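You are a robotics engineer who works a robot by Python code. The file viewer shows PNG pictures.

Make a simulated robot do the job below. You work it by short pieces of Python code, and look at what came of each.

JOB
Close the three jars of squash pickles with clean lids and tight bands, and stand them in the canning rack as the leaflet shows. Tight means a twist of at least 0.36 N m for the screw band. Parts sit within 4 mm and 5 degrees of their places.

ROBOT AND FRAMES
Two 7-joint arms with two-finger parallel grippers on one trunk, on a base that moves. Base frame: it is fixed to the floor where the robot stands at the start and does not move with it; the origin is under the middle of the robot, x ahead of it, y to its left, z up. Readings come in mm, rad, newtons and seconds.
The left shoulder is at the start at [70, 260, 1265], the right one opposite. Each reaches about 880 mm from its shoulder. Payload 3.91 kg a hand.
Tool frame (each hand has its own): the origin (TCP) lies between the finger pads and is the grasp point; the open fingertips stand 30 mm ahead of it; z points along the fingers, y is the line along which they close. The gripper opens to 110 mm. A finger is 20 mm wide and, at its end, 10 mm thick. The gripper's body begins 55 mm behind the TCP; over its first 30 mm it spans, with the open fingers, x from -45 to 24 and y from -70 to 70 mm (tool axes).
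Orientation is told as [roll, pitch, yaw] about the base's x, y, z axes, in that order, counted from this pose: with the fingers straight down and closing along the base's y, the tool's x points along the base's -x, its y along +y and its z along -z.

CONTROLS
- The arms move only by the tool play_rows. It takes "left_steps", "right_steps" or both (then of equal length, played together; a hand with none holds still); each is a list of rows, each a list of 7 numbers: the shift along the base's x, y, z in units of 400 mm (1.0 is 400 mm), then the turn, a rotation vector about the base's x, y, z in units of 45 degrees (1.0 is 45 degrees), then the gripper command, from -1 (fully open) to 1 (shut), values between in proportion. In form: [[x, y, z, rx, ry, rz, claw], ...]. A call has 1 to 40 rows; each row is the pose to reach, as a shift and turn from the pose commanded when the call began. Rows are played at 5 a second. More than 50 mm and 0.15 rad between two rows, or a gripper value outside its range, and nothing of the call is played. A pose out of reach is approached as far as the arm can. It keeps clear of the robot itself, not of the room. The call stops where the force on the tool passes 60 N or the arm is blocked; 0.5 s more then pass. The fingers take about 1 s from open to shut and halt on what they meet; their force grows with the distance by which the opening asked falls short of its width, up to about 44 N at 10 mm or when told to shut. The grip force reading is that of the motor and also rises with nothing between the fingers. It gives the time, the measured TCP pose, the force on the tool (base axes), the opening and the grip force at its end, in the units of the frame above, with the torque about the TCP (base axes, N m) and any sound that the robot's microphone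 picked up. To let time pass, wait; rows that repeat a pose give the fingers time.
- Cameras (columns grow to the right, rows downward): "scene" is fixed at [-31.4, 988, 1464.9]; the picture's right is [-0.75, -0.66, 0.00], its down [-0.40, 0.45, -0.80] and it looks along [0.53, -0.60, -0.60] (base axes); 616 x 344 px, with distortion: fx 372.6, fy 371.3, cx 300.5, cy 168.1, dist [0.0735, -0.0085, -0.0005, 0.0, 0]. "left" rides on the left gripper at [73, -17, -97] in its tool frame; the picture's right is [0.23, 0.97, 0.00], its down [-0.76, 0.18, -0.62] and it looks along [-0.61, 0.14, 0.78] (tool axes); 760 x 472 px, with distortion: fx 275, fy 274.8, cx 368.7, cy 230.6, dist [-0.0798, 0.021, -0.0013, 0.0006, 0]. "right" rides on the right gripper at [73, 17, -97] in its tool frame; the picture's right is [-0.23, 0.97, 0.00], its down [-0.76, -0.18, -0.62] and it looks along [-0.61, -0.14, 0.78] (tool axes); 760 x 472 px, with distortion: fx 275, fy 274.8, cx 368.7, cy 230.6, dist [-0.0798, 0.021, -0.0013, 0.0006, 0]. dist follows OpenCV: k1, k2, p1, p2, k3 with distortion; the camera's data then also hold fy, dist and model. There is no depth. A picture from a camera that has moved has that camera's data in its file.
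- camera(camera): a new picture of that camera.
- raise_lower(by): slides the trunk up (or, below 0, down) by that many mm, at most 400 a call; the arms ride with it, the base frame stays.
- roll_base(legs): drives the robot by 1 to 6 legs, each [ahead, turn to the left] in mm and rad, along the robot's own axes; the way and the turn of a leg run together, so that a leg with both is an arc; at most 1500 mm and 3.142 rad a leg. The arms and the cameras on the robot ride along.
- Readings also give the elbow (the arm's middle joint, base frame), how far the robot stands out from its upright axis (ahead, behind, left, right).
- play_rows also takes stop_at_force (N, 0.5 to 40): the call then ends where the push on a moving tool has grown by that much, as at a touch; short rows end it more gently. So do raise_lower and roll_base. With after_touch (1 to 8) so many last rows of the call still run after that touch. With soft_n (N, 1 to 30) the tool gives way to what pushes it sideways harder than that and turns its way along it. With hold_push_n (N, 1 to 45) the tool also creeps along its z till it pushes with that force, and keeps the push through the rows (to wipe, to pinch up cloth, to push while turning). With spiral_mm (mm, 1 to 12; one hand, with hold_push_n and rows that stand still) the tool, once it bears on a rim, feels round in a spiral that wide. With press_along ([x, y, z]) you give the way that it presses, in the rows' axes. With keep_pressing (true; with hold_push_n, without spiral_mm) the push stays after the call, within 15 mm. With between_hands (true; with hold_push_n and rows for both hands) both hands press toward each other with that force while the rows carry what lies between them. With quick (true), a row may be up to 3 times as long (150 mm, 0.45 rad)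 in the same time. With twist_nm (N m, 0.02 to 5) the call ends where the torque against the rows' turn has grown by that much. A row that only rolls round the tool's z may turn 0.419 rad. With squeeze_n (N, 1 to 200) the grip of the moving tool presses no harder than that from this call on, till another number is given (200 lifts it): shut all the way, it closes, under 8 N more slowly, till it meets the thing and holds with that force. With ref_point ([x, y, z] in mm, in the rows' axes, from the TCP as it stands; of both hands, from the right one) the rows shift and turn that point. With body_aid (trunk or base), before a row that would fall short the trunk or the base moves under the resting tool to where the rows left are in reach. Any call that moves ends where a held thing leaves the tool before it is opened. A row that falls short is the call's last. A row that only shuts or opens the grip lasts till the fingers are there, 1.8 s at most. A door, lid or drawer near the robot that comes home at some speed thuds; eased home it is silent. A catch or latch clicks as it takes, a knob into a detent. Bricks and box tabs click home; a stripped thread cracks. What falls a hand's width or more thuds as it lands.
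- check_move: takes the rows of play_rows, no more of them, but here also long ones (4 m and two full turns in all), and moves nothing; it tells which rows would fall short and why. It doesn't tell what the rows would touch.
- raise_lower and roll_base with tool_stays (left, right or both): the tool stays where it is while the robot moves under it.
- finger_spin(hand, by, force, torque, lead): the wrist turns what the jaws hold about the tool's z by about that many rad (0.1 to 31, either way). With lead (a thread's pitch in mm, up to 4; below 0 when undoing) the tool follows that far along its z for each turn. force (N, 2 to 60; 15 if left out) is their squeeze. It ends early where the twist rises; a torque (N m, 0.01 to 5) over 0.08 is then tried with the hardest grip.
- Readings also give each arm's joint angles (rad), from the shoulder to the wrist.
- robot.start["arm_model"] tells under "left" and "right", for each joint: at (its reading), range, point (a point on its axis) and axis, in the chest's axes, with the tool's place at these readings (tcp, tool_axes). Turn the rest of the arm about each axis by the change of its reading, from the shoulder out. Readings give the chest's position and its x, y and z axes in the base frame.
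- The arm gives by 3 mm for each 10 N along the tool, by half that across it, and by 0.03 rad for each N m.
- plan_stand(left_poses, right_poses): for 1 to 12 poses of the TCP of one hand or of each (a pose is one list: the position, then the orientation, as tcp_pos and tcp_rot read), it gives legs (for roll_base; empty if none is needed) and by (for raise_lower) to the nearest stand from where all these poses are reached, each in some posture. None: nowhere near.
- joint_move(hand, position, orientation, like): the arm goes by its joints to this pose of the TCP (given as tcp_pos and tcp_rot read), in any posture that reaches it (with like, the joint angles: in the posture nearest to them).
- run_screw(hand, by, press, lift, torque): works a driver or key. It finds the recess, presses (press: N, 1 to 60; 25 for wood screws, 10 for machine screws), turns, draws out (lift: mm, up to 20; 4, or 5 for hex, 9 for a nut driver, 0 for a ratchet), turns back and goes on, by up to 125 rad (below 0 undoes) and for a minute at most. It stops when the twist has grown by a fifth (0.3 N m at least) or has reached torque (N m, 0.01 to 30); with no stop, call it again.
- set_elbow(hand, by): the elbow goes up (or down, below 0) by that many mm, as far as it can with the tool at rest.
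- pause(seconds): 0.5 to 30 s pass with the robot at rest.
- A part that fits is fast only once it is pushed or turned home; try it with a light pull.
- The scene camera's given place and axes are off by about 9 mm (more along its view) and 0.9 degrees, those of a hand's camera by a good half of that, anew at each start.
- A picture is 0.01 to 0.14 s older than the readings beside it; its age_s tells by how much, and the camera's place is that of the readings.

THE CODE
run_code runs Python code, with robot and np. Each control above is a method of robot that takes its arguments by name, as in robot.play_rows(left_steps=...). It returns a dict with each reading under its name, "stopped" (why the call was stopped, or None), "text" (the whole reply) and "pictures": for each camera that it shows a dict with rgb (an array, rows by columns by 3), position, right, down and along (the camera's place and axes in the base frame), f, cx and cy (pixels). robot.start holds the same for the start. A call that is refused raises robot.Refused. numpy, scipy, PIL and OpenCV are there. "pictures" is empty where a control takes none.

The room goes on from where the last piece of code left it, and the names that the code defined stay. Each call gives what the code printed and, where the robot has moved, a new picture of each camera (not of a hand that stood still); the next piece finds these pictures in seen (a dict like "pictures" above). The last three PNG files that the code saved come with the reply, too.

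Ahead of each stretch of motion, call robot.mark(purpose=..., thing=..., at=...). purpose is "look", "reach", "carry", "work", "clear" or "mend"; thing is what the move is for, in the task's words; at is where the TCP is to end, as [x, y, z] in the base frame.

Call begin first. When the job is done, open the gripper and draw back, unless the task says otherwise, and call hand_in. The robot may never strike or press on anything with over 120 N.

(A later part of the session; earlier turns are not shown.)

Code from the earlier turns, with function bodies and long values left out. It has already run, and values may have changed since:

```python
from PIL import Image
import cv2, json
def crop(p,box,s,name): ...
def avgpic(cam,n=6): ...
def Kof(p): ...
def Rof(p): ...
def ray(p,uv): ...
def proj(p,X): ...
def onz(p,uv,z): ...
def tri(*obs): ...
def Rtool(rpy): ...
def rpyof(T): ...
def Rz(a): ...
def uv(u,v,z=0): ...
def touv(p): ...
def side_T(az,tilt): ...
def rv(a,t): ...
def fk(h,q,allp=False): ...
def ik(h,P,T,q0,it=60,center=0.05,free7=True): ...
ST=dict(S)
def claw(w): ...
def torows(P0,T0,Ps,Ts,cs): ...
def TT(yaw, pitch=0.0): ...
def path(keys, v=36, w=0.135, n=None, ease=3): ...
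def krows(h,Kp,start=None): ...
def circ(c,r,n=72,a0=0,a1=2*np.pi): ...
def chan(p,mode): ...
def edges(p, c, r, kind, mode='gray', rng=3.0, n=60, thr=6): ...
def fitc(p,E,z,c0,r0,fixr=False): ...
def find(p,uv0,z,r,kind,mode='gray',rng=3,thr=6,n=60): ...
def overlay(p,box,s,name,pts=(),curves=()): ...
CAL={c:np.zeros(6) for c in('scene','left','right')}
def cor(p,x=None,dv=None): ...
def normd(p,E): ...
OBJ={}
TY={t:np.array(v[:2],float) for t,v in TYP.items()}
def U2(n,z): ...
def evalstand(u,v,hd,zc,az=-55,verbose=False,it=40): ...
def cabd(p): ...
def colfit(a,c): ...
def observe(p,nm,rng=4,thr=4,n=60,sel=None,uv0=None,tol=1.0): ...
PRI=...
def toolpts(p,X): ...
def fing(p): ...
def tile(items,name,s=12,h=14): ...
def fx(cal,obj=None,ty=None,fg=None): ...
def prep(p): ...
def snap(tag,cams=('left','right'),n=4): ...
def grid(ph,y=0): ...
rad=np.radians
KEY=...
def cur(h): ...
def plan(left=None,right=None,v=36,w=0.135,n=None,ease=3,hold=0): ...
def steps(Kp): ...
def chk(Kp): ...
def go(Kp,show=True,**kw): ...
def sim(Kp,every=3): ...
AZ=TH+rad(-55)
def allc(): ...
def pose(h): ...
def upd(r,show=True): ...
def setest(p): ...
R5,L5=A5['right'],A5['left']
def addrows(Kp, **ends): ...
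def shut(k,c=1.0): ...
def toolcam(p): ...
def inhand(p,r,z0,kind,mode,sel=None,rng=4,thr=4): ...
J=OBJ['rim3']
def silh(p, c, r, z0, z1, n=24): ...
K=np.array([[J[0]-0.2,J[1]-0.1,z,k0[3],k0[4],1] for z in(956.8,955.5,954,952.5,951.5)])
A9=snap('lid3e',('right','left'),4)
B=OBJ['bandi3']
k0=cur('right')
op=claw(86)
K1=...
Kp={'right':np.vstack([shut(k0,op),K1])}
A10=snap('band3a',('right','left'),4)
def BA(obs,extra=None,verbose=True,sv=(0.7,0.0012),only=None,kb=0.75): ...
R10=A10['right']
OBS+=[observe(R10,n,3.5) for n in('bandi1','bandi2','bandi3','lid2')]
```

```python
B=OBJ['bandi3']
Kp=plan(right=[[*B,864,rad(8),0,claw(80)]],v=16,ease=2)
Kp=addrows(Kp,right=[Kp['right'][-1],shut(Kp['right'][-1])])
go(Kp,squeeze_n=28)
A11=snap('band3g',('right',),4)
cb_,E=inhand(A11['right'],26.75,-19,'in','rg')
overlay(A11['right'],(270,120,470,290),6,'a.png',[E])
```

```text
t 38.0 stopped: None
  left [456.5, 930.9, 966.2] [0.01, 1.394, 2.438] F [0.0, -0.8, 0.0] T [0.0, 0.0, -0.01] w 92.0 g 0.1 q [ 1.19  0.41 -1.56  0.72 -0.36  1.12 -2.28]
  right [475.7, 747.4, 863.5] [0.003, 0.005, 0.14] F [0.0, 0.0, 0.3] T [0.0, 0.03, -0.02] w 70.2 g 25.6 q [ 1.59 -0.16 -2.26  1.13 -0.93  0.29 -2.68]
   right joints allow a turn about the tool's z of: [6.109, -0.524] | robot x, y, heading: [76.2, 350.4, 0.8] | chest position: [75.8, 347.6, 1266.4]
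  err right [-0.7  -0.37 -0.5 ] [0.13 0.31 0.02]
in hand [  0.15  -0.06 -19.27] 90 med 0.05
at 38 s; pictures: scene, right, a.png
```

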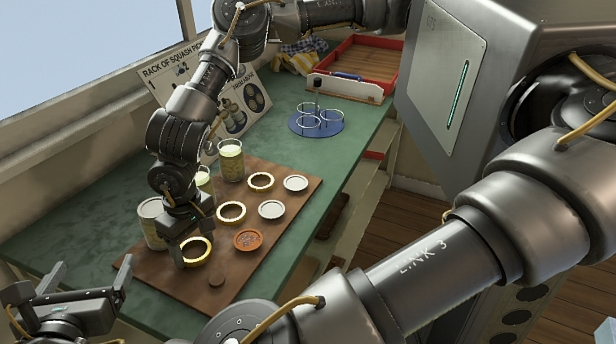

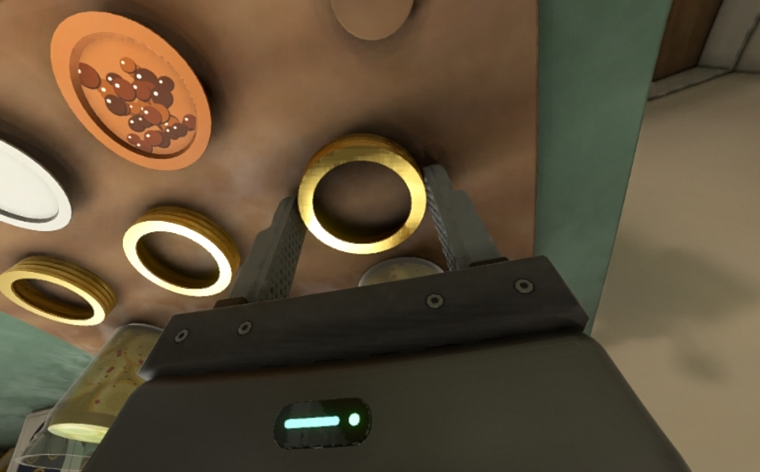

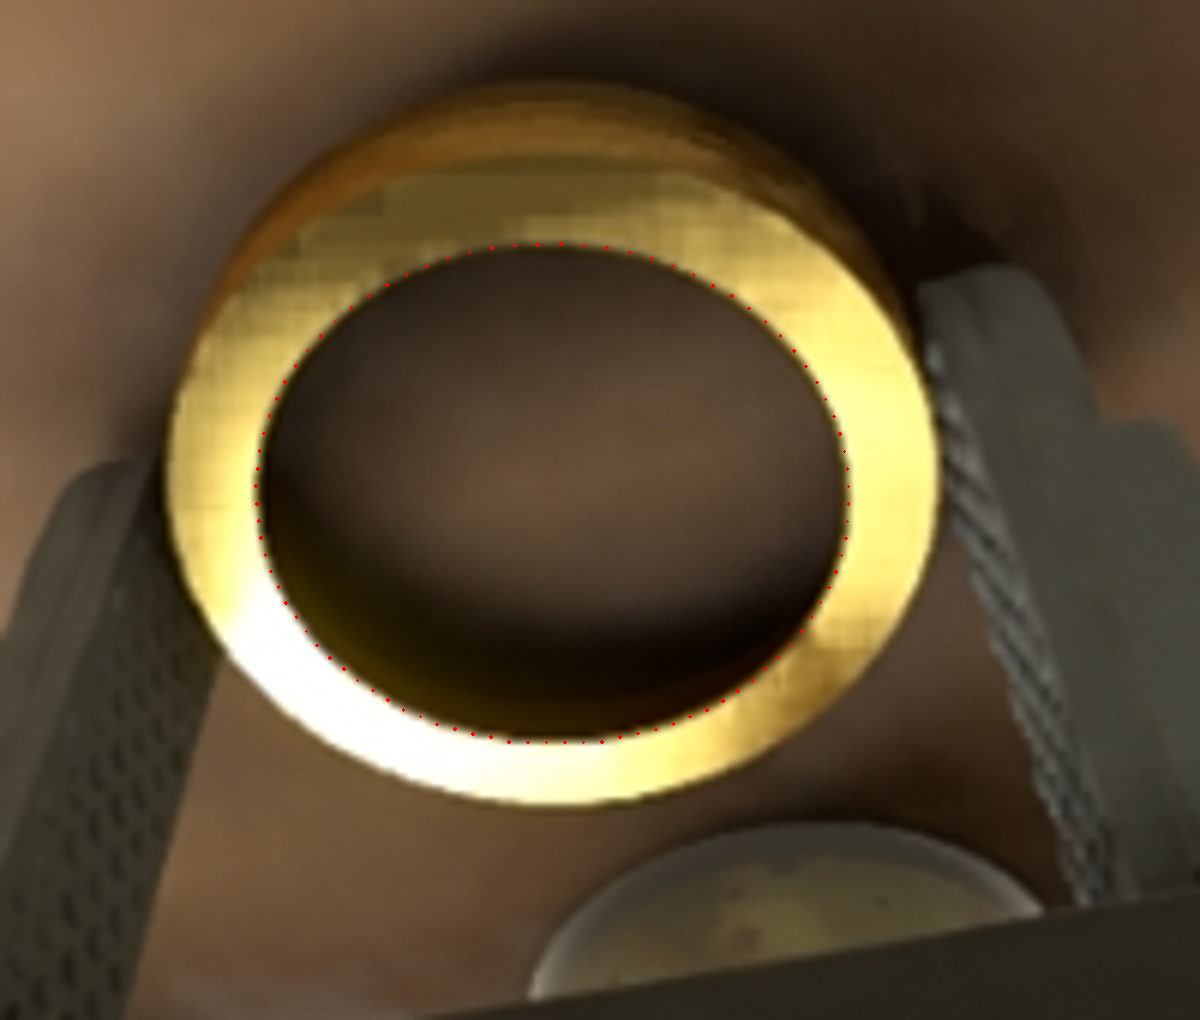

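```python
J=OBJ['rim3'];B=OBJ['bandi3']
def holdpose(J,az,back=0,w=92,z=877):
    yl=az-np.pi; T=TT(yl,rad(80)); return [*(np.r_[J,z]-(12+back)*T[:,2]),yl,rad(80),claw(w)]
def merge(**K):
    n=max(len(k) for k in K.values())
    return {h:np.vstack([k,np.repeat(k[-1:],n-len(k),0)]) for h,k in K.items()}
def delay(h,K,n): return np.vstack([np.repeat(cur(h)[None],n,0),K])
KR=path([cur('right'),[*B,925,rad(8),0,1],[*(B+0.14*(J-B)),977,rad(7),0,1],[*(B+0.6*(J-B)),992,rad(5),0,1],[*J,986,rad(3),0,1]],v=28,ease=2)
KL=delay('left',path([cur('left'),holdpose(J,AZ,75),holdpose(J,AZ,0)],v=24,ease=3),3)
Kp=merge(right=KR,left=KL)
print(np.c_[Kp['right'][:,:3],Kp['left'][:,:3]].round()); chk(Kp)
# the screwing turn afterwards, checked only
Kt={'right':np.vstack([Kp['right'],[[*J,953,rad(3),0,1]],[[*J,951,rad(3-a),0,1] for a in range(20,341,20)]])}
Kt['left']=np.vstack([Kp['left'],np.repeat(Kp['left'][-1:],len(Kt['right'])-len(Kp['left']),0)]); chk(Kt); sim({'left':Kp['left']},4)
```

```text
[[476. 747. 874. 456. 931. 966.]
 [476. 748. 895. 456. 931. 966.]
 [476. 748. 922. 456. 931. 966.]
 [479. 748. 948. 457. 926. 962.]
 [486. 750. 973. 458. 916. 954.]
 [506. 755. 988. 462. 901. 942.]
 [532. 761. 992. 467. 884. 928.]
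 [552. 766. 989. 474. 867. 915.]
 [562. 769. 986. 482. 849. 904.]
 [562. 769. 986. 493. 831. 895.]
 [562. 769. 986. 505. 814. 888.]
 [562. 769. 986. 521. 798. 883.]
 [562. 769. 986. 536. 787. 880.]
 [562. 769. 986. 547. 780. 879.]
 [562. 769. 986. 553. 777. 879.]]
15 rows: every row is in reach
33 rows: every row is in reach
left 0 [456. 931. 966.] [ 1.19  0.41 -1.55  0.72 -0.37  1.12 -2.28] e 0.0 elbow uv [ 302.  857. 1134.]
left 4 [458. 916. 954.] [ 1.16  0.41 -1.52  0.76 -0.4   1.07 -2.32] e 0.0 elbow uv [ 298.  855. 1124.]
left 8 [482. 849. 904.] [ 1.05  0.35 -1.46  0.82 -0.39  0.92 -2.39] e 0.0 elbow uv [ 302.  828. 1086.]
left 12 [536. 787. 880.] [ 1.01  0.16 -1.45  0.69 -0.37  0.87 -2.42] e 0.0 elbow uv [ 341.  772. 1068.]
left 14 [553. 777. 879.] [ 1.02  0.1  -1.47  0.6  -0.36  0.89 -2.42] e 0.0 elbow uv [ 356.  752. 1070.]
at 38 s; pictures: scene
```

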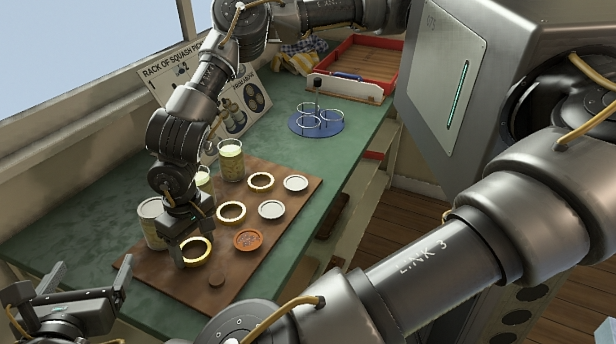

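```python
robot.mark(purpose='carry',thing='screw band (left hand comes to hold the jar)',at=[*J.round(1).tolist(),955])
go(Kp)
A12=snap('band3c',('right','left','scene'),4)
cLh=cor(A12['left'])
overlay(cLh,(200,0,560,320),3.5,'a.png',curves=[circ([*J,930.3],32,60),circ([*J,832],33,90)]+silh(cLh,J,33.5,832,900))
overlay(cor(A12['right']),(200,20,560,300),3.5,'b.png',curves=allc()+[circ([*J,930.3],32,60)])
```

```text
t 41.5 stopped: None
  left [553.9, 777.7, 877.1] [0.01, 1.394, 2.438] F [0.0, -1.3, 0.3] T [0.01, 0.01, -0.01] w 92.0 g 0.1 q [ 1.03  0.1  -1.55  0.61 -0.23  0.91 -2.29]
  right [561.1, 769.3, 987.5] [0.002, -0.001, 0.05] F [0.6, 0.0, 0.7] T [-0.01, -0.01, -0.01] w 70.2 g 25.7 q [ 1.78 -0.13 -2.29  0.95 -1.03  0.59 -2.79]
   left joints allow a turn about the tool's z of: [1.571, -5.76] | right joints allow a turn about the tool's z of: [6.109, -0.349] | robot x, y, heading: [76.2, 350.4, 0.8] | chest position: [75.9, 347.6, 1266.4]
  err right [-0.51  0.51  1.5 ] [ 0.12 -0.05 -0.14]
  err left [ 1.23  1.19 -1.98] [ 0.01  0.16 -0.08]
at 42 s; pictures: scene, right, left, a.png, b.png
```

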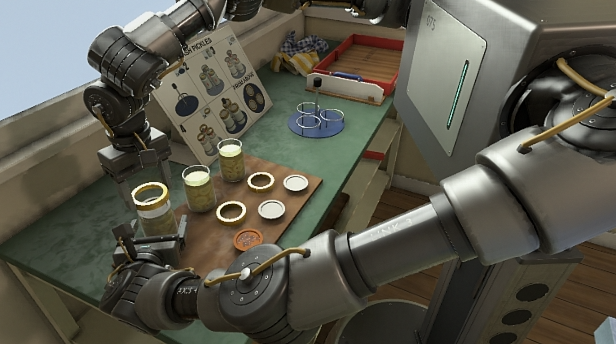

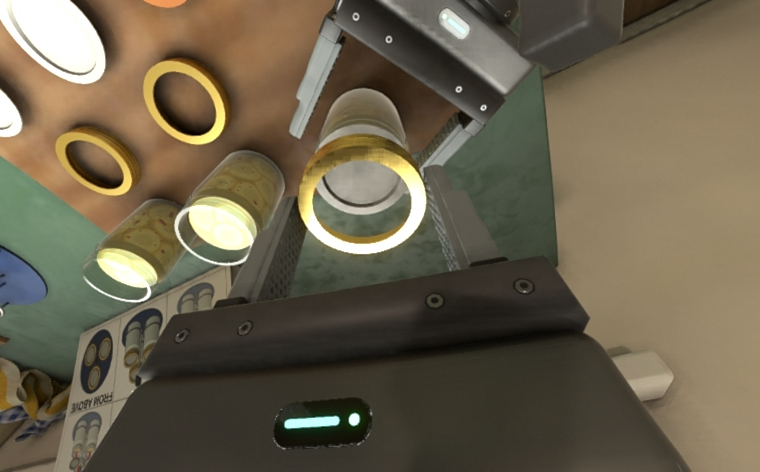

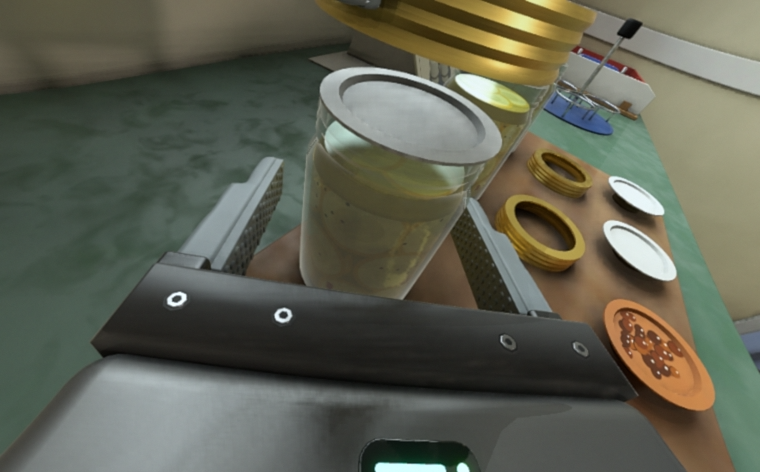

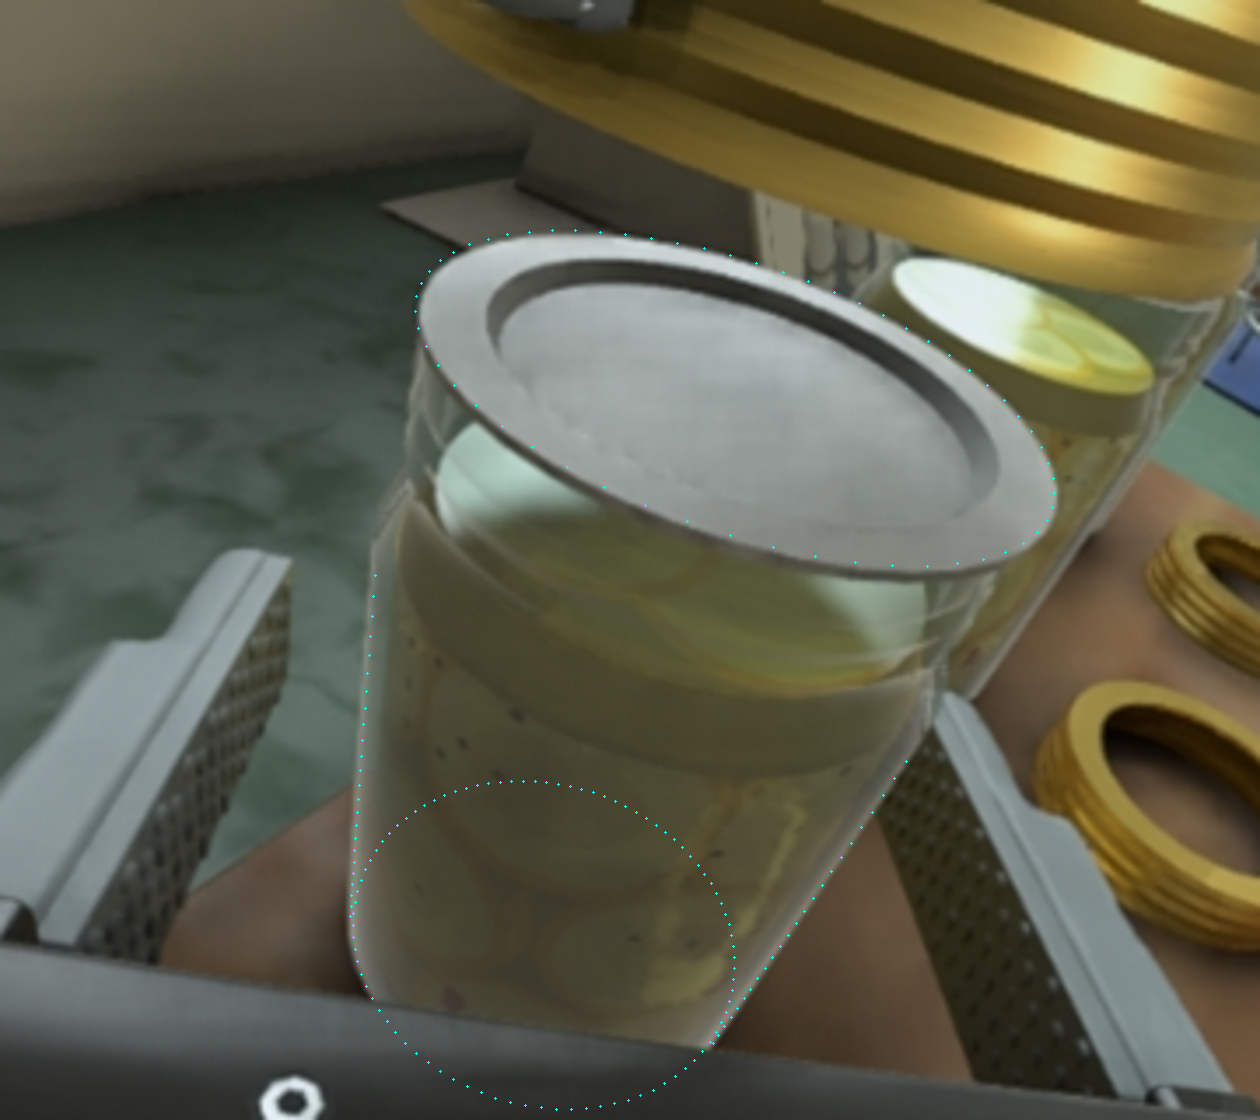

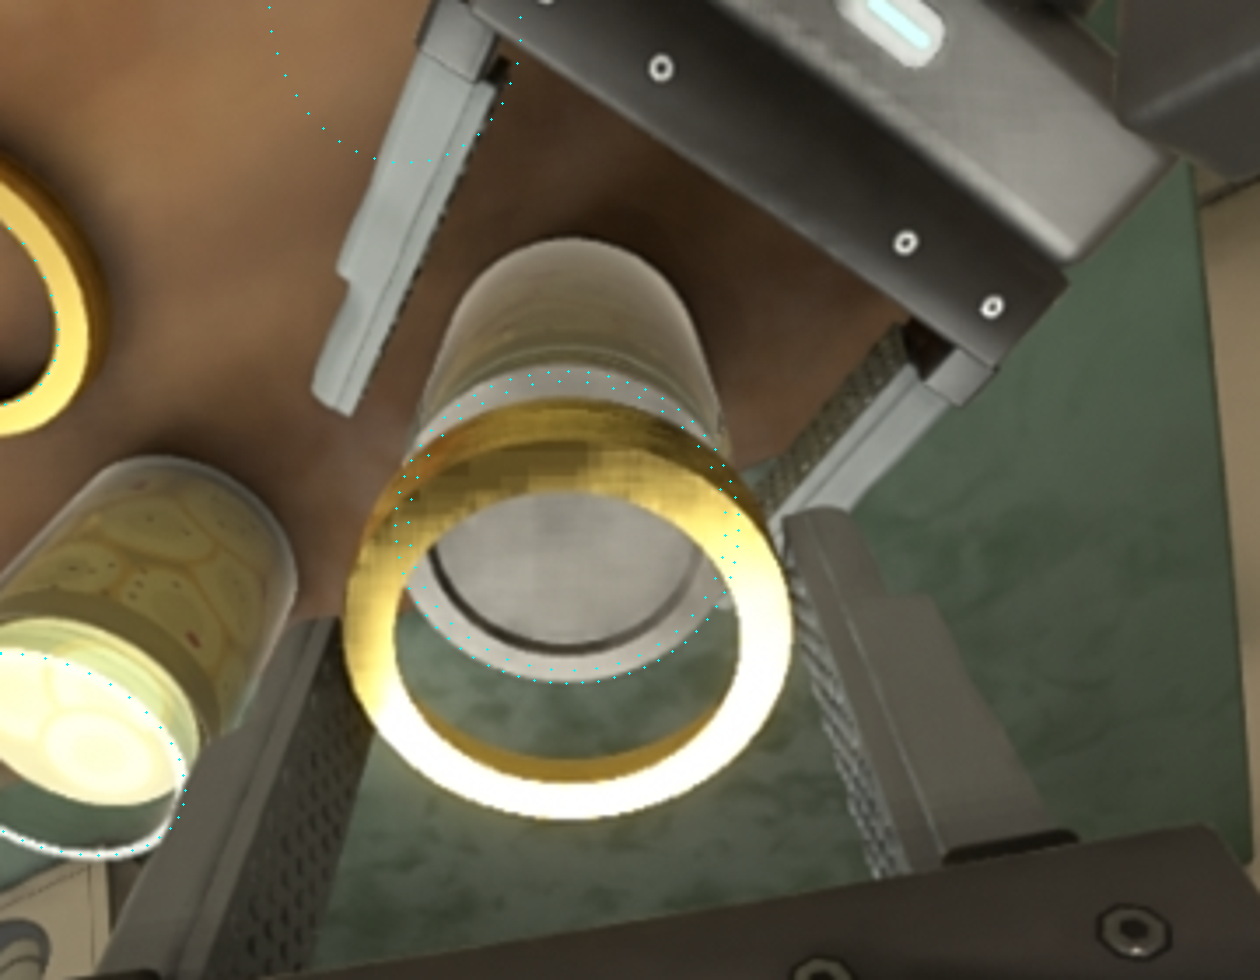

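```python
hp=np.array(holdpose(J,AZ,0,80)); k0=cur('left'); nl=np.array([-np.sin(AZ),np.cos(AZ),0])
k1=k0.copy(); k1[:3]+=nl*((hp[:3]-k0[:3])@nl); k1[5]=hp[5]
robot.mark(purpose='reach',thing='jar (hold it steady)',at=k1[:3].round(1).tolist())
go({'left':np.array([k1,shut(k1)])},squeeze_n=28)
A13=snap('hold3',('right','left'),4)
cLh=cor(A13['left'])
overlay(cLh,(200,0,560,320),3.5,'a.png',curves=[circ([*J,930.3],32,60),circ([*J,832],33,90)]+silh(cLh,J,33.5,832,900))
R13=A13['right']
new=[observe(R13,n,3.5) for n in('bandi1','bandi2','lid2')]+[observe(R13,'rim2',3,sel=lambda E:(E[:,1]>238)|(E[:,0]<183)),observe(R13,'rim1',3,sel=lambda E:(E[:,1]>280))]
OBS+=new
BA(OBS,verbose=5,only=['rim1','rim2','rim3']); setest(R13)
def lidtop(p,c0,z=930.3,r=31.9,sel=None,mode='blue',rng=4):
    cp=cor(p,dv=p.get('dv')); c=np.r_[c0,z]
    for rg in(rng,2,1.5):
        E=edges(cp,c,r,'out',mode,rg,120,4)
        if sel is not None: E=E[sel(E)]
        c,_,res=fitc(cp,E,z,c,r,fixr=True)
    print('lid at',c,'d',c[:2]-c0,len(E),'med %.2f'%np.median(np.abs(res))); return c,E
def throughband(p):
    q=toolcam(p); return lambda E:np.linalg.norm(onz(q,E,-19.3)[:,:2],axis=1)<25
cj,E=lidtop(R13,J,sel=throughband(R13))
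overlay(R13,(70,60,440,310),3.5,'b.png',[E]+[o[2] for o in new])
```

```text
t 43.0 stopped: None
  left [552.2, 777.6, 878.8] [0.008, 1.394, 2.436] F [-0.1, 0.2, 1.4] T [0.03, -0.03, 0.01] w 67.5 g 25.8 q [ 1.03  0.11 -1.55  0.64 -0.23  0.89 -2.3 ]
  right [561.1, 769.1, 987.5] [0.002, -0.001, 0.05] F [0.9, -0.1, 0.2] T [0.0, -0.01, 0.01] w 70.2 g 26.3 q [ 1.78 -0.13 -2.29  0.95 -1.03  0.59 -2.79]
   left joints allow a turn about the tool's z of: [1.571, -5.76] | robot x, y, heading: [76.2, 350.4, 0.8] | chest position: [75.8, 347.4, 1266.4]
  err left [-0.59  1.19  1.7 ] [-0.06  0.05 -0.  ]
right hold3 bandi1 d [-0.41 -0.52] 60 med 0.13
right hold3 bandi2 d [-0.51 -0.34] 60 med 0.09
right hold3 lid2 d [-0.44 -0.65] 38 med 0.16
right hold3 rim2 d [-0.41 -0.41] 35 med 0.19
right hold3 rim1 d [-0.71 -0.3 ] 32 med 0.18
cost 123 ('left', array([-2.16, -0.68, -0.4 ]), array([0.17, 0.2 , 0.3 ])) ('right', array([  3.91,  -0.54, -11.12]), array([ 0.01, -0.05,  0.65]))
{'bandi': array([845.05,  26.67]), 'disc': array([823.33,  95.62]), 'lid': array([845.09,  32.24]), 'rim': array([928.75,  29.77]), 'ring': array([853.66,  37.42])}
rim1 [624.71 516.38] sd [0.51 0.52]
rim2 [592.86 642.74] sd [0.39 0.36]
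rim3 [561.52 768.8 ] sd [0.44 0.39]
right hold3 bandi1 60 sd 0.17 mean -0.10
right hold3 bandi2 60 sd 0.13 mean 0.04
right hold3 lid2 38 sd 0.13 mean 0.23
right hold3 rim2 35 sd 0.34 mean 0.00
right hold3 rim1 32 sd 0.13 mean -0.24
est right [561.33 769.32 987.67] vs reading [0.23 0.22 0.17] rpy deg [ 0.19 -0.13  2.97]
lid at [560.84 767.68 930.3 ] d [-0.78 -1.11] 45 med 0.08
at 43 s; pictures: scene, left, a.png, b.png
```

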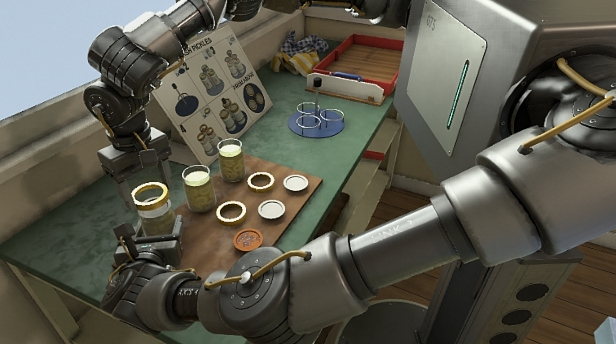

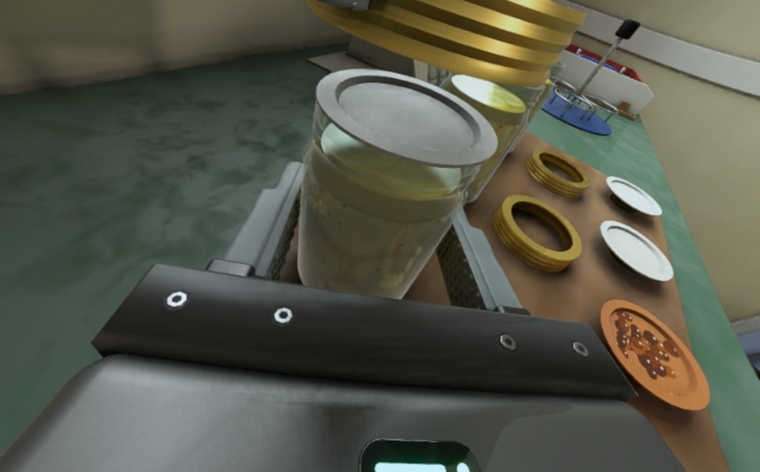

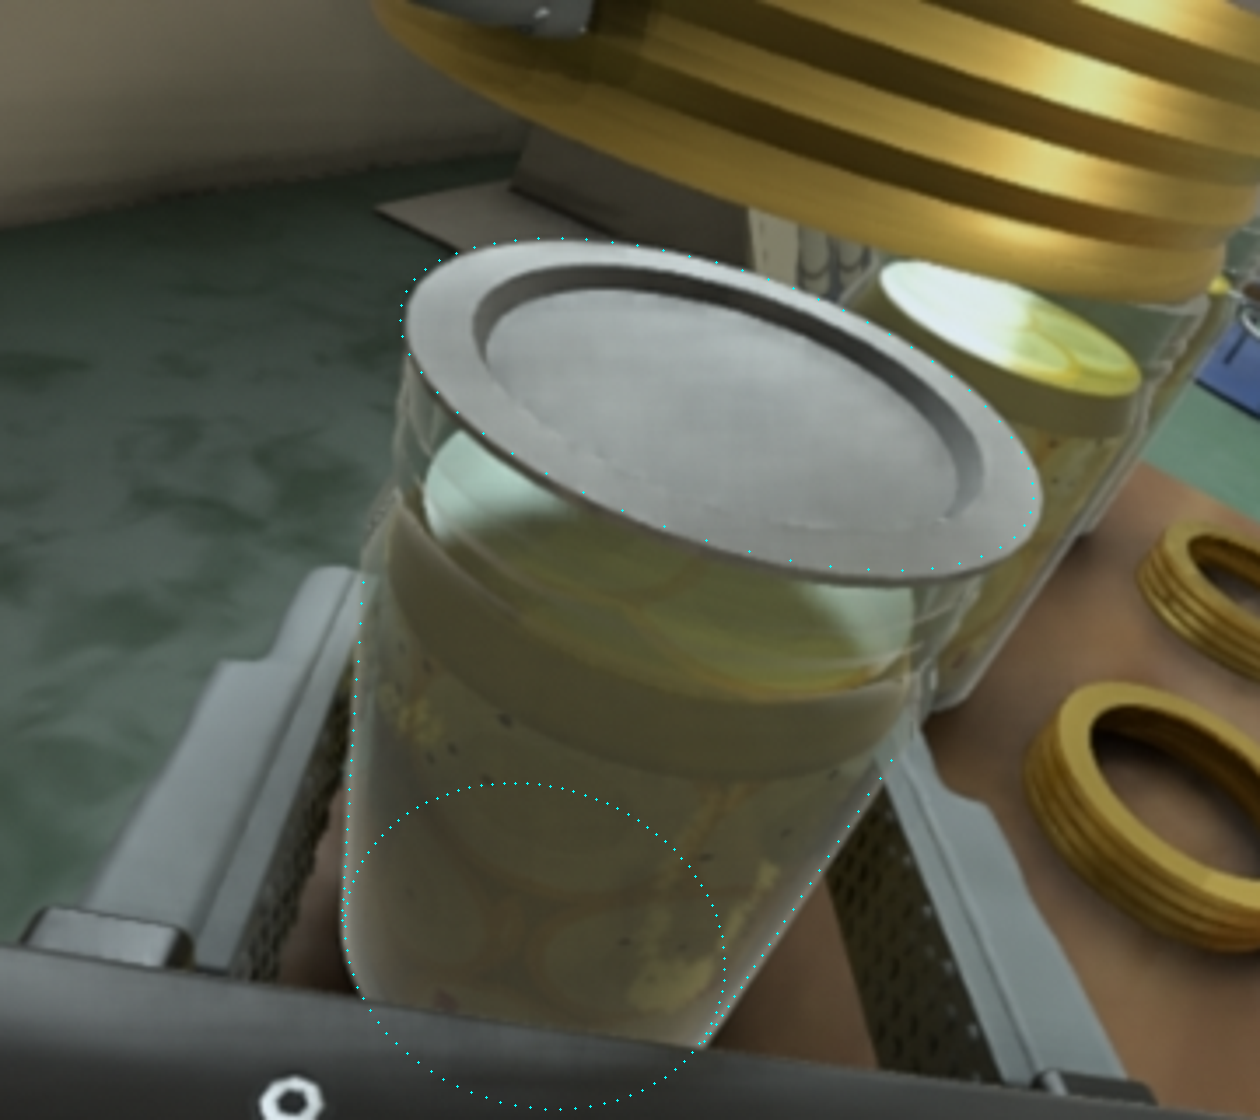

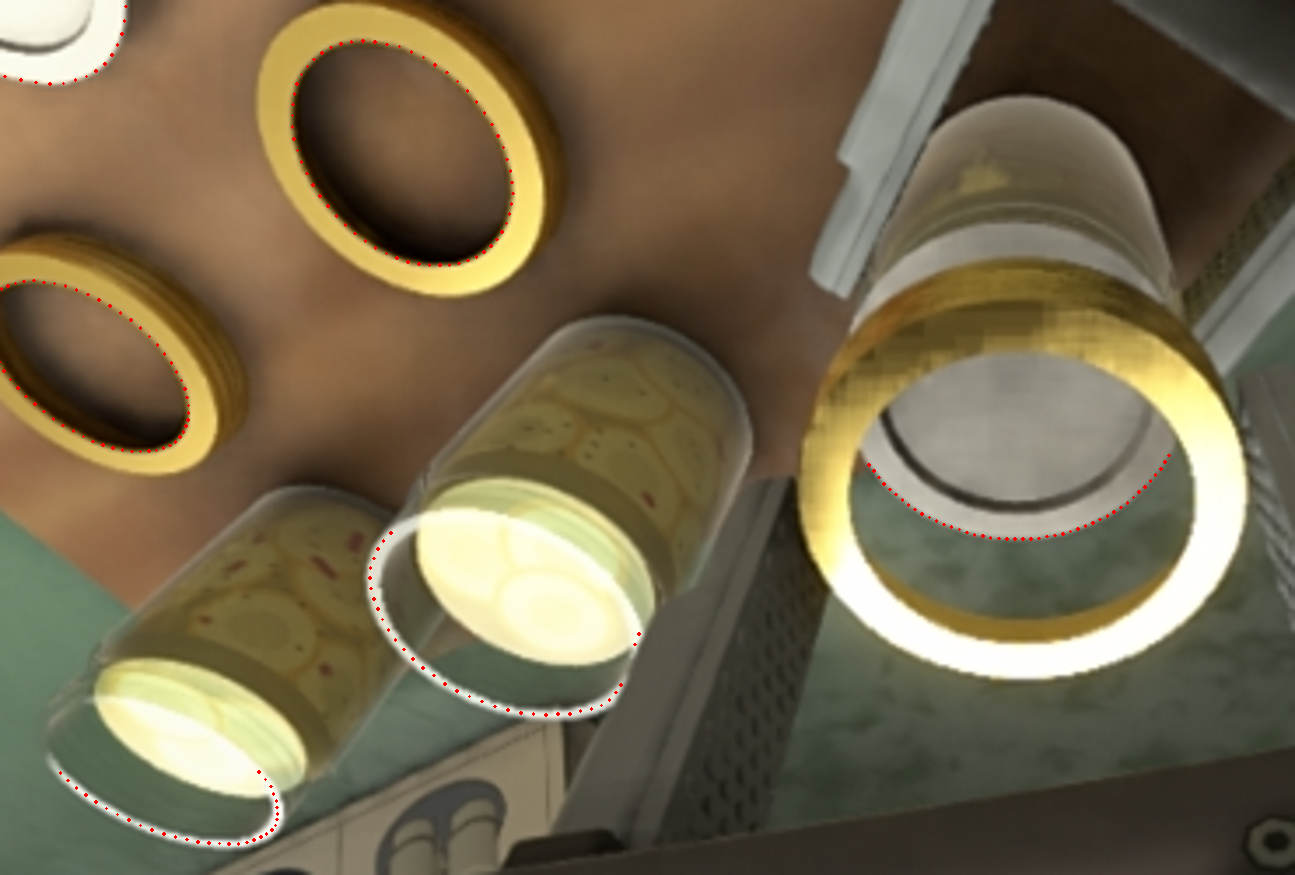

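```python
Jb=0.5*(OBJ['rim3']+cj[:2]); k0=cur('right')
K=np.array([[*Jb,z,k0[3],0.5*k0[4],1] for z in(980,973,968,964,961,958,955.5,953.5,952,950.5)])
robot.mark(purpose='carry',thing='screw band',at=[*Jb.round(1).tolist(),954])
go({'right':K},stop_at_force=5)
A14=snap('band3d',('right','left'),4)
crop(A14['left'],(250,0,560,230),4,'a.png'); crop(A14['right'],(270,90,470,290),5,'b.png')
cb_,E=inhand(A14['right'],26.75,-19,'in','b-g') if False else (None,None)
```

```text
t 45.5 stopped: stopped in row 9 (right hand): the force on the tool changed by as much as was asked; the commanded pose now lies on the row's line, as far along as the tool got
  left [552.5, 777.2, 878.9] [0.009, 1.394, 2.433] F [0.6, -1.4, -0.1] T [-0.04, -0.04, 0.0] w 67.5 g 25.6 q [ 1.03  0.11 -1.55  0.64 -0.23  0.89 -2.3 ]
  right [561.3, 767.3, 956.6] [0.008, 0.001, 0.052] F [-0.2, 2.0, 1.4] T [0.01, 0.02, 0.02] w 70.2 g 26.0 q [ 1.73 -0.13 -2.31  0.94 -0.99  0.55 -2.78]
   right joints allow a turn about the tool's z of: [6.109, -0.349] | robot x, y, heading: [76.2, 350.4, 0.8] | chest position: [75.6, 347.4, 1266.4] | stopped in row 9 (right hand): the force on the tool changed by as much as was asked; the commanded pose now lies on the row's line, as far along as the tool got
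  err right [ 0.12 -0.94  6.1 ] [0.45 0.15 0.01]
at 45 s; pictures: scene, right, a.png, b.png
```

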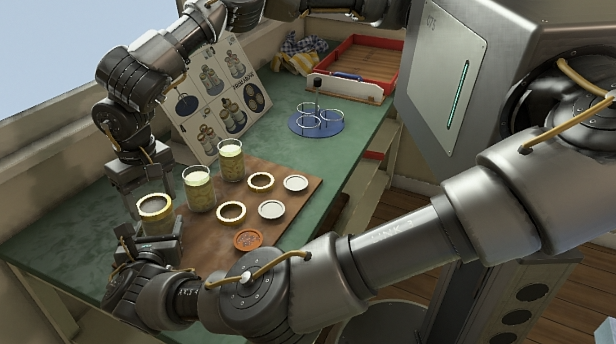

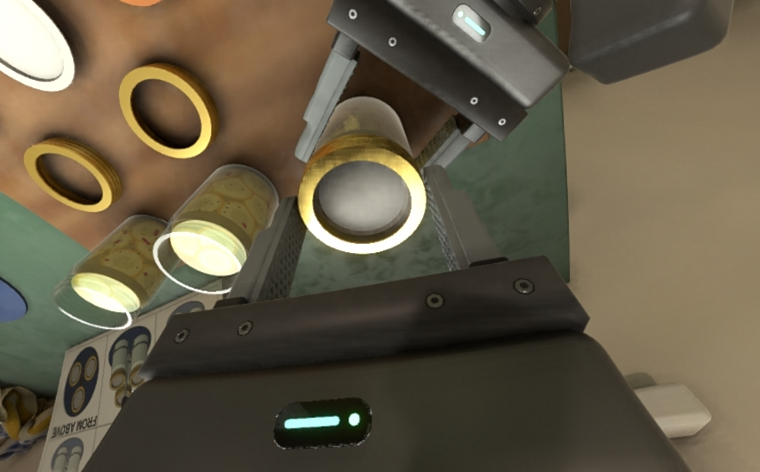

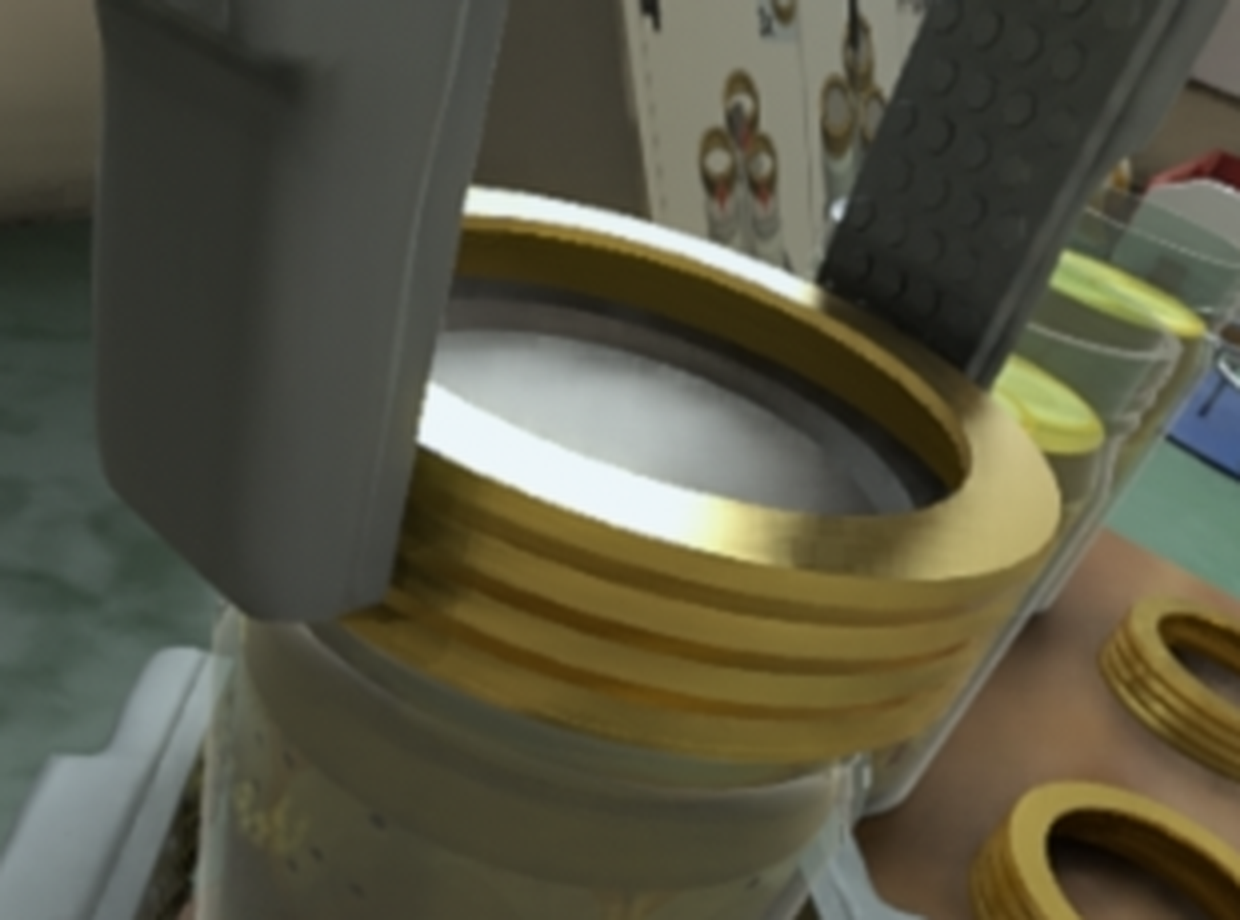

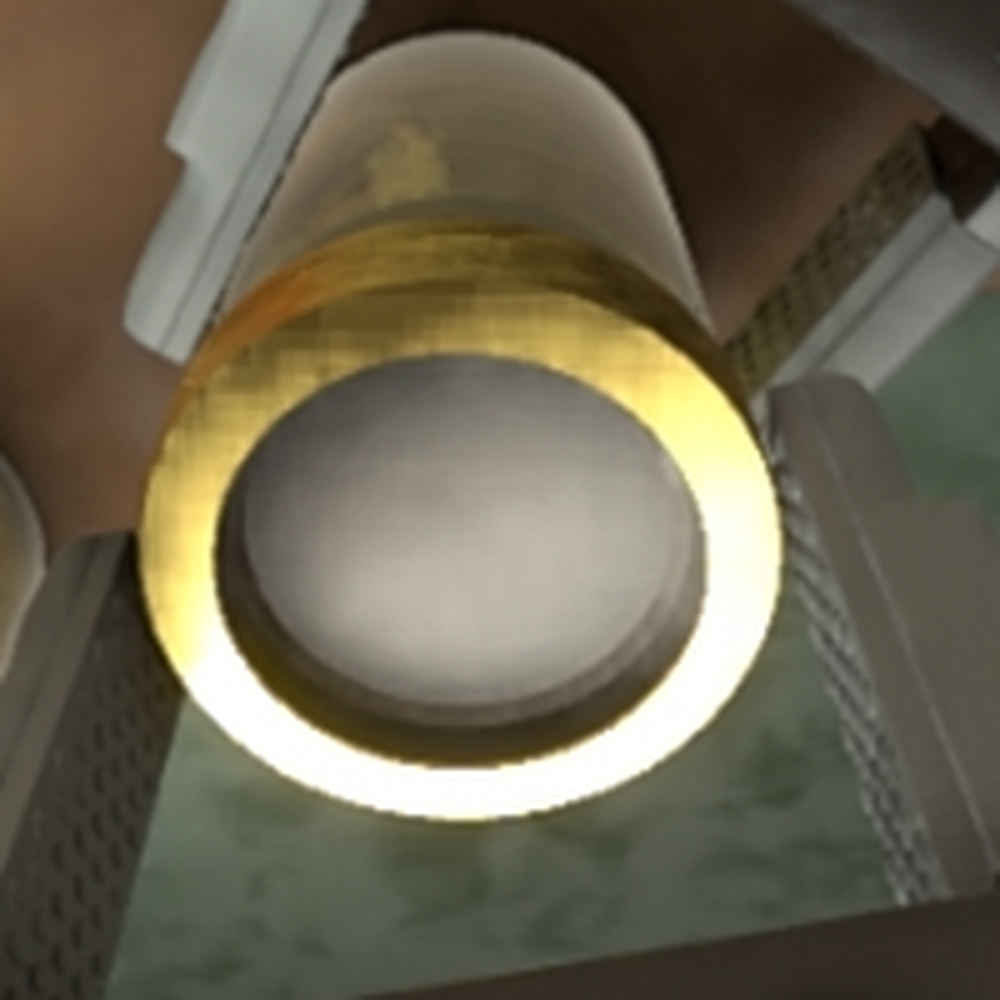

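```python
def turn(incs,**kw):
    a=np.cumsum(incs); rows=[[0,0,0,0,0,float(-x/(np.pi/4)),1.0] for x in a]
    y0=cur('right')[3]; q0=ST['right_joint angles'][6]
    r=upd(robot.play_rows(right_steps=rows,**kw))
    KEY['right'][3]=y0-(ST['right_joint angles'][6]-q0); KEY['right']=cur('right')
    print('turned %.3f'%(y0-KEY['right'][3])); return r
incs=[0.08,0.16]+[0.25]*16+[0.2,0.18]+[0.15]*8+[0.08]
print(len(incs),sum(incs))
robot.mark(purpose='work',thing='screw band',at=[*Jb.round(1).tolist(),951])
r=turn(incs,hold_push_n=6,twist_nm=0.25)
A15=snap('screw3',('left',),2)
crop(A15['left'],(250,0,560,300),3.5,'a.png')
```

```text
29 5.9
t 51.8 stopped: None
  left [552.5, 777.1, 878.8] [0.007, 1.394, 2.432] F [-0.1, 0.7, 0.1] T [-0.14, -0.04, -0.07] w 67.5 g 25.8 q [ 1.03  0.11 -1.55  0.63 -0.23  0.89 -2.3 ]
  right [560.5, 766.7, 951.3] [0.003, 0.001, 0.438] F [-1.8, 1.4, 5.6] T [0.13, 0.09, 0.03] w 70.2 g 25.5 q [ 1.5  -0.13 -1.64  0.56 -1.48  0.02  2.63]
   right joints allow a turn about the tool's z of: [0.349, -6.283] | robot x, y, heading: [76.2, 350.4, 0.8] | chest position: [75.3, 347.5, 1266.4]
turned 5.897
at 52 s; pictures: scene, right, a.png
```

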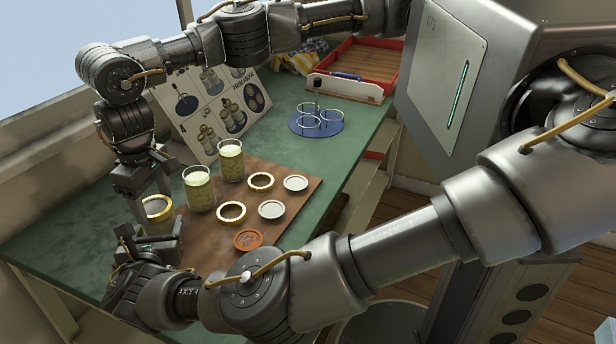

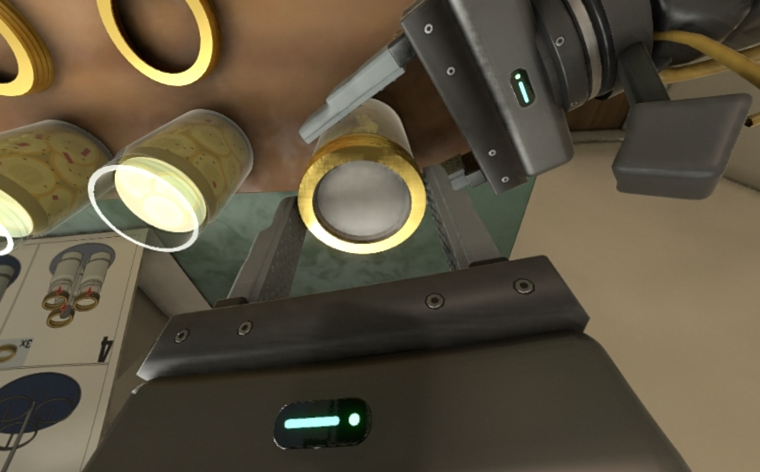

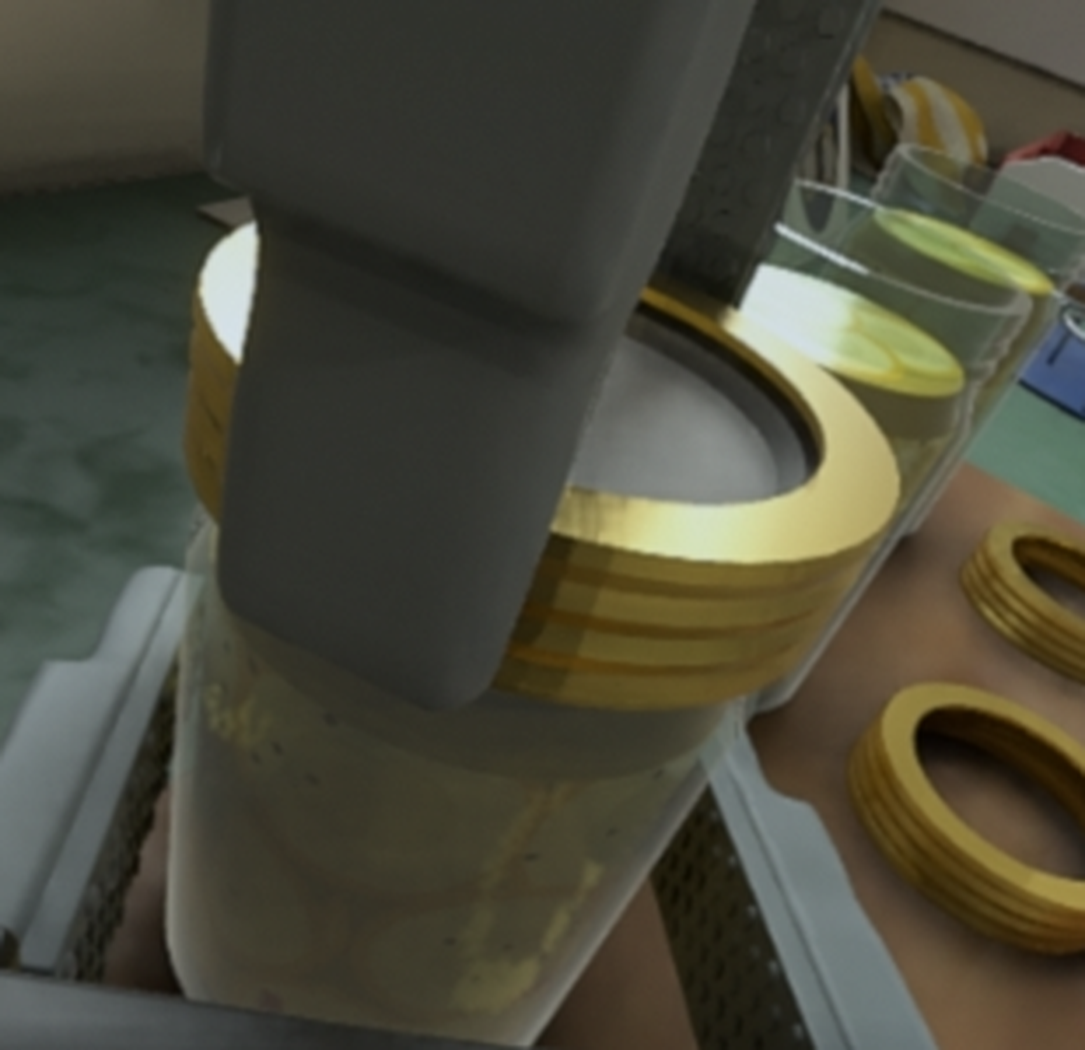

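```python
def regrip(back,dz=0.0):
    op=claw(82); n=int(np.ceil(back/0.4))+1
    w=np.minimum(1,np.minimum(np.arange(1,n+1),np.arange(n,0,-1))/1.8); a=np.cumsum(w)/w.sum()*back
    rows=[[0,0,dz/400,0,0,0,op]]+[[0,0,dz/400,0,0,float(x/(np.pi/4)),op] for x in a]
    rows+=[rows[-1][:6]+[1.0]]
    y0=cur('right')[3]
    r=upd(robot.play_rows(right_steps=rows)); KEY['right'][3]=y0+back; KEY['right']=cur('right'); return r
regrip(2.1,0.5)
r=turn([0.06]+[0.1]*19,hold_push_n=4,twist_nm=0.15)
```

```text
t 55.4 stopped: None
  left [552.5, 777.3, 878.8] [0.011, 1.394, 2.435] F [-1.6, 0.7, 1.3] T [-0.02, -0.02, -0.07] w 67.5 g 25.5 q [ 1.03  0.11 -1.55  0.64 -0.23  0.89 -2.3 ]
  right [562.8, 765.8, 949.6] [0.002, 0.0, 2.538] F [-0.2, 1.7, 0.1] T [0.13, 0.08, 0.02] w 69.9 g 24.9 q [ 1.69 -0.13 -2.25  0.88 -1.07  0.52  0.94]
   right joints allow a turn about the tool's z of: [2.443, -4.189] | robot x, y, heading: [76.2, 350.4, 0.8] | chest position: [74.5, 348.9, 1264.3]
t 59.9 stopped: None
  left [552.6, 777.2, 878.8] [0.015, 1.397, 2.441] F [2.3, -0.9, 0.1] T [0.2, 0.18, 0.0] w 67.5 g 25.7 q [ 1.03  0.11 -1.55  0.64 -0.23  0.89 -2.29]
  right [560.6, 766.3, 949.1] [-0.002, 0.001, 0.578] F [-1.7, 0.8, 3.0] T [0.02, -0.01, 0.06] w 69.9 g 24.9 q [ 1.52 -0.13 -1.74  0.59 -1.44  0.11  2.53]
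   right joints allow a turn about the tool's z of: [0.524, -6.109] | robot x, y, heading: [76.2, 350.4, 0.8] | chest position: [74.5, 348.9, 1264.3]
turned 1.960
at 60 s; pictures: scene, right
```

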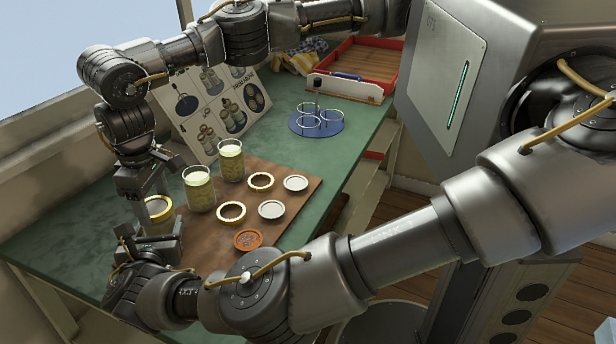

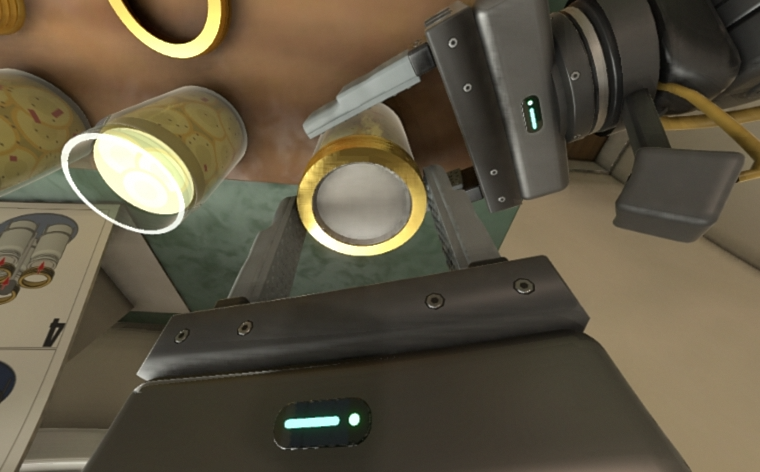

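```python
A16=snap('screw3b',('left','right'),4)
def side(ims,name):
    W=Image.new('RGB',(sum(i.width for i in ims),max(i.height for i in ims))); x=0
    for i in ims: W.paste(i,(x,0)); x+=i.width
    W.save(name)
def cr(p,box,s): 
    im=Image.fromarray(p['rgb']).crop(box); return im.resize((int(im.width*s),int(im.height*s)),Image.BICUBIC)
side([cr(A15['left'],(285,20,525,300),3.2),cr(A16['left'],(285,20,525,300),3.2)],'a.png')
crop(A16['right'],(280,120,450,270),7,'b.png')
q=toolcam(A16['right']); 
c_,E=inhand(A16['right'],35.0,-18,'out','rg',sel=lambda E:E[:,1]>205)
print(robot.pause(seconds=0.5)['text']) if False else None
```

```text
in hand [  1.4   -0.49 -18.83] 48 med 0.06
at 60 s; pictures: a.png, b.png
```

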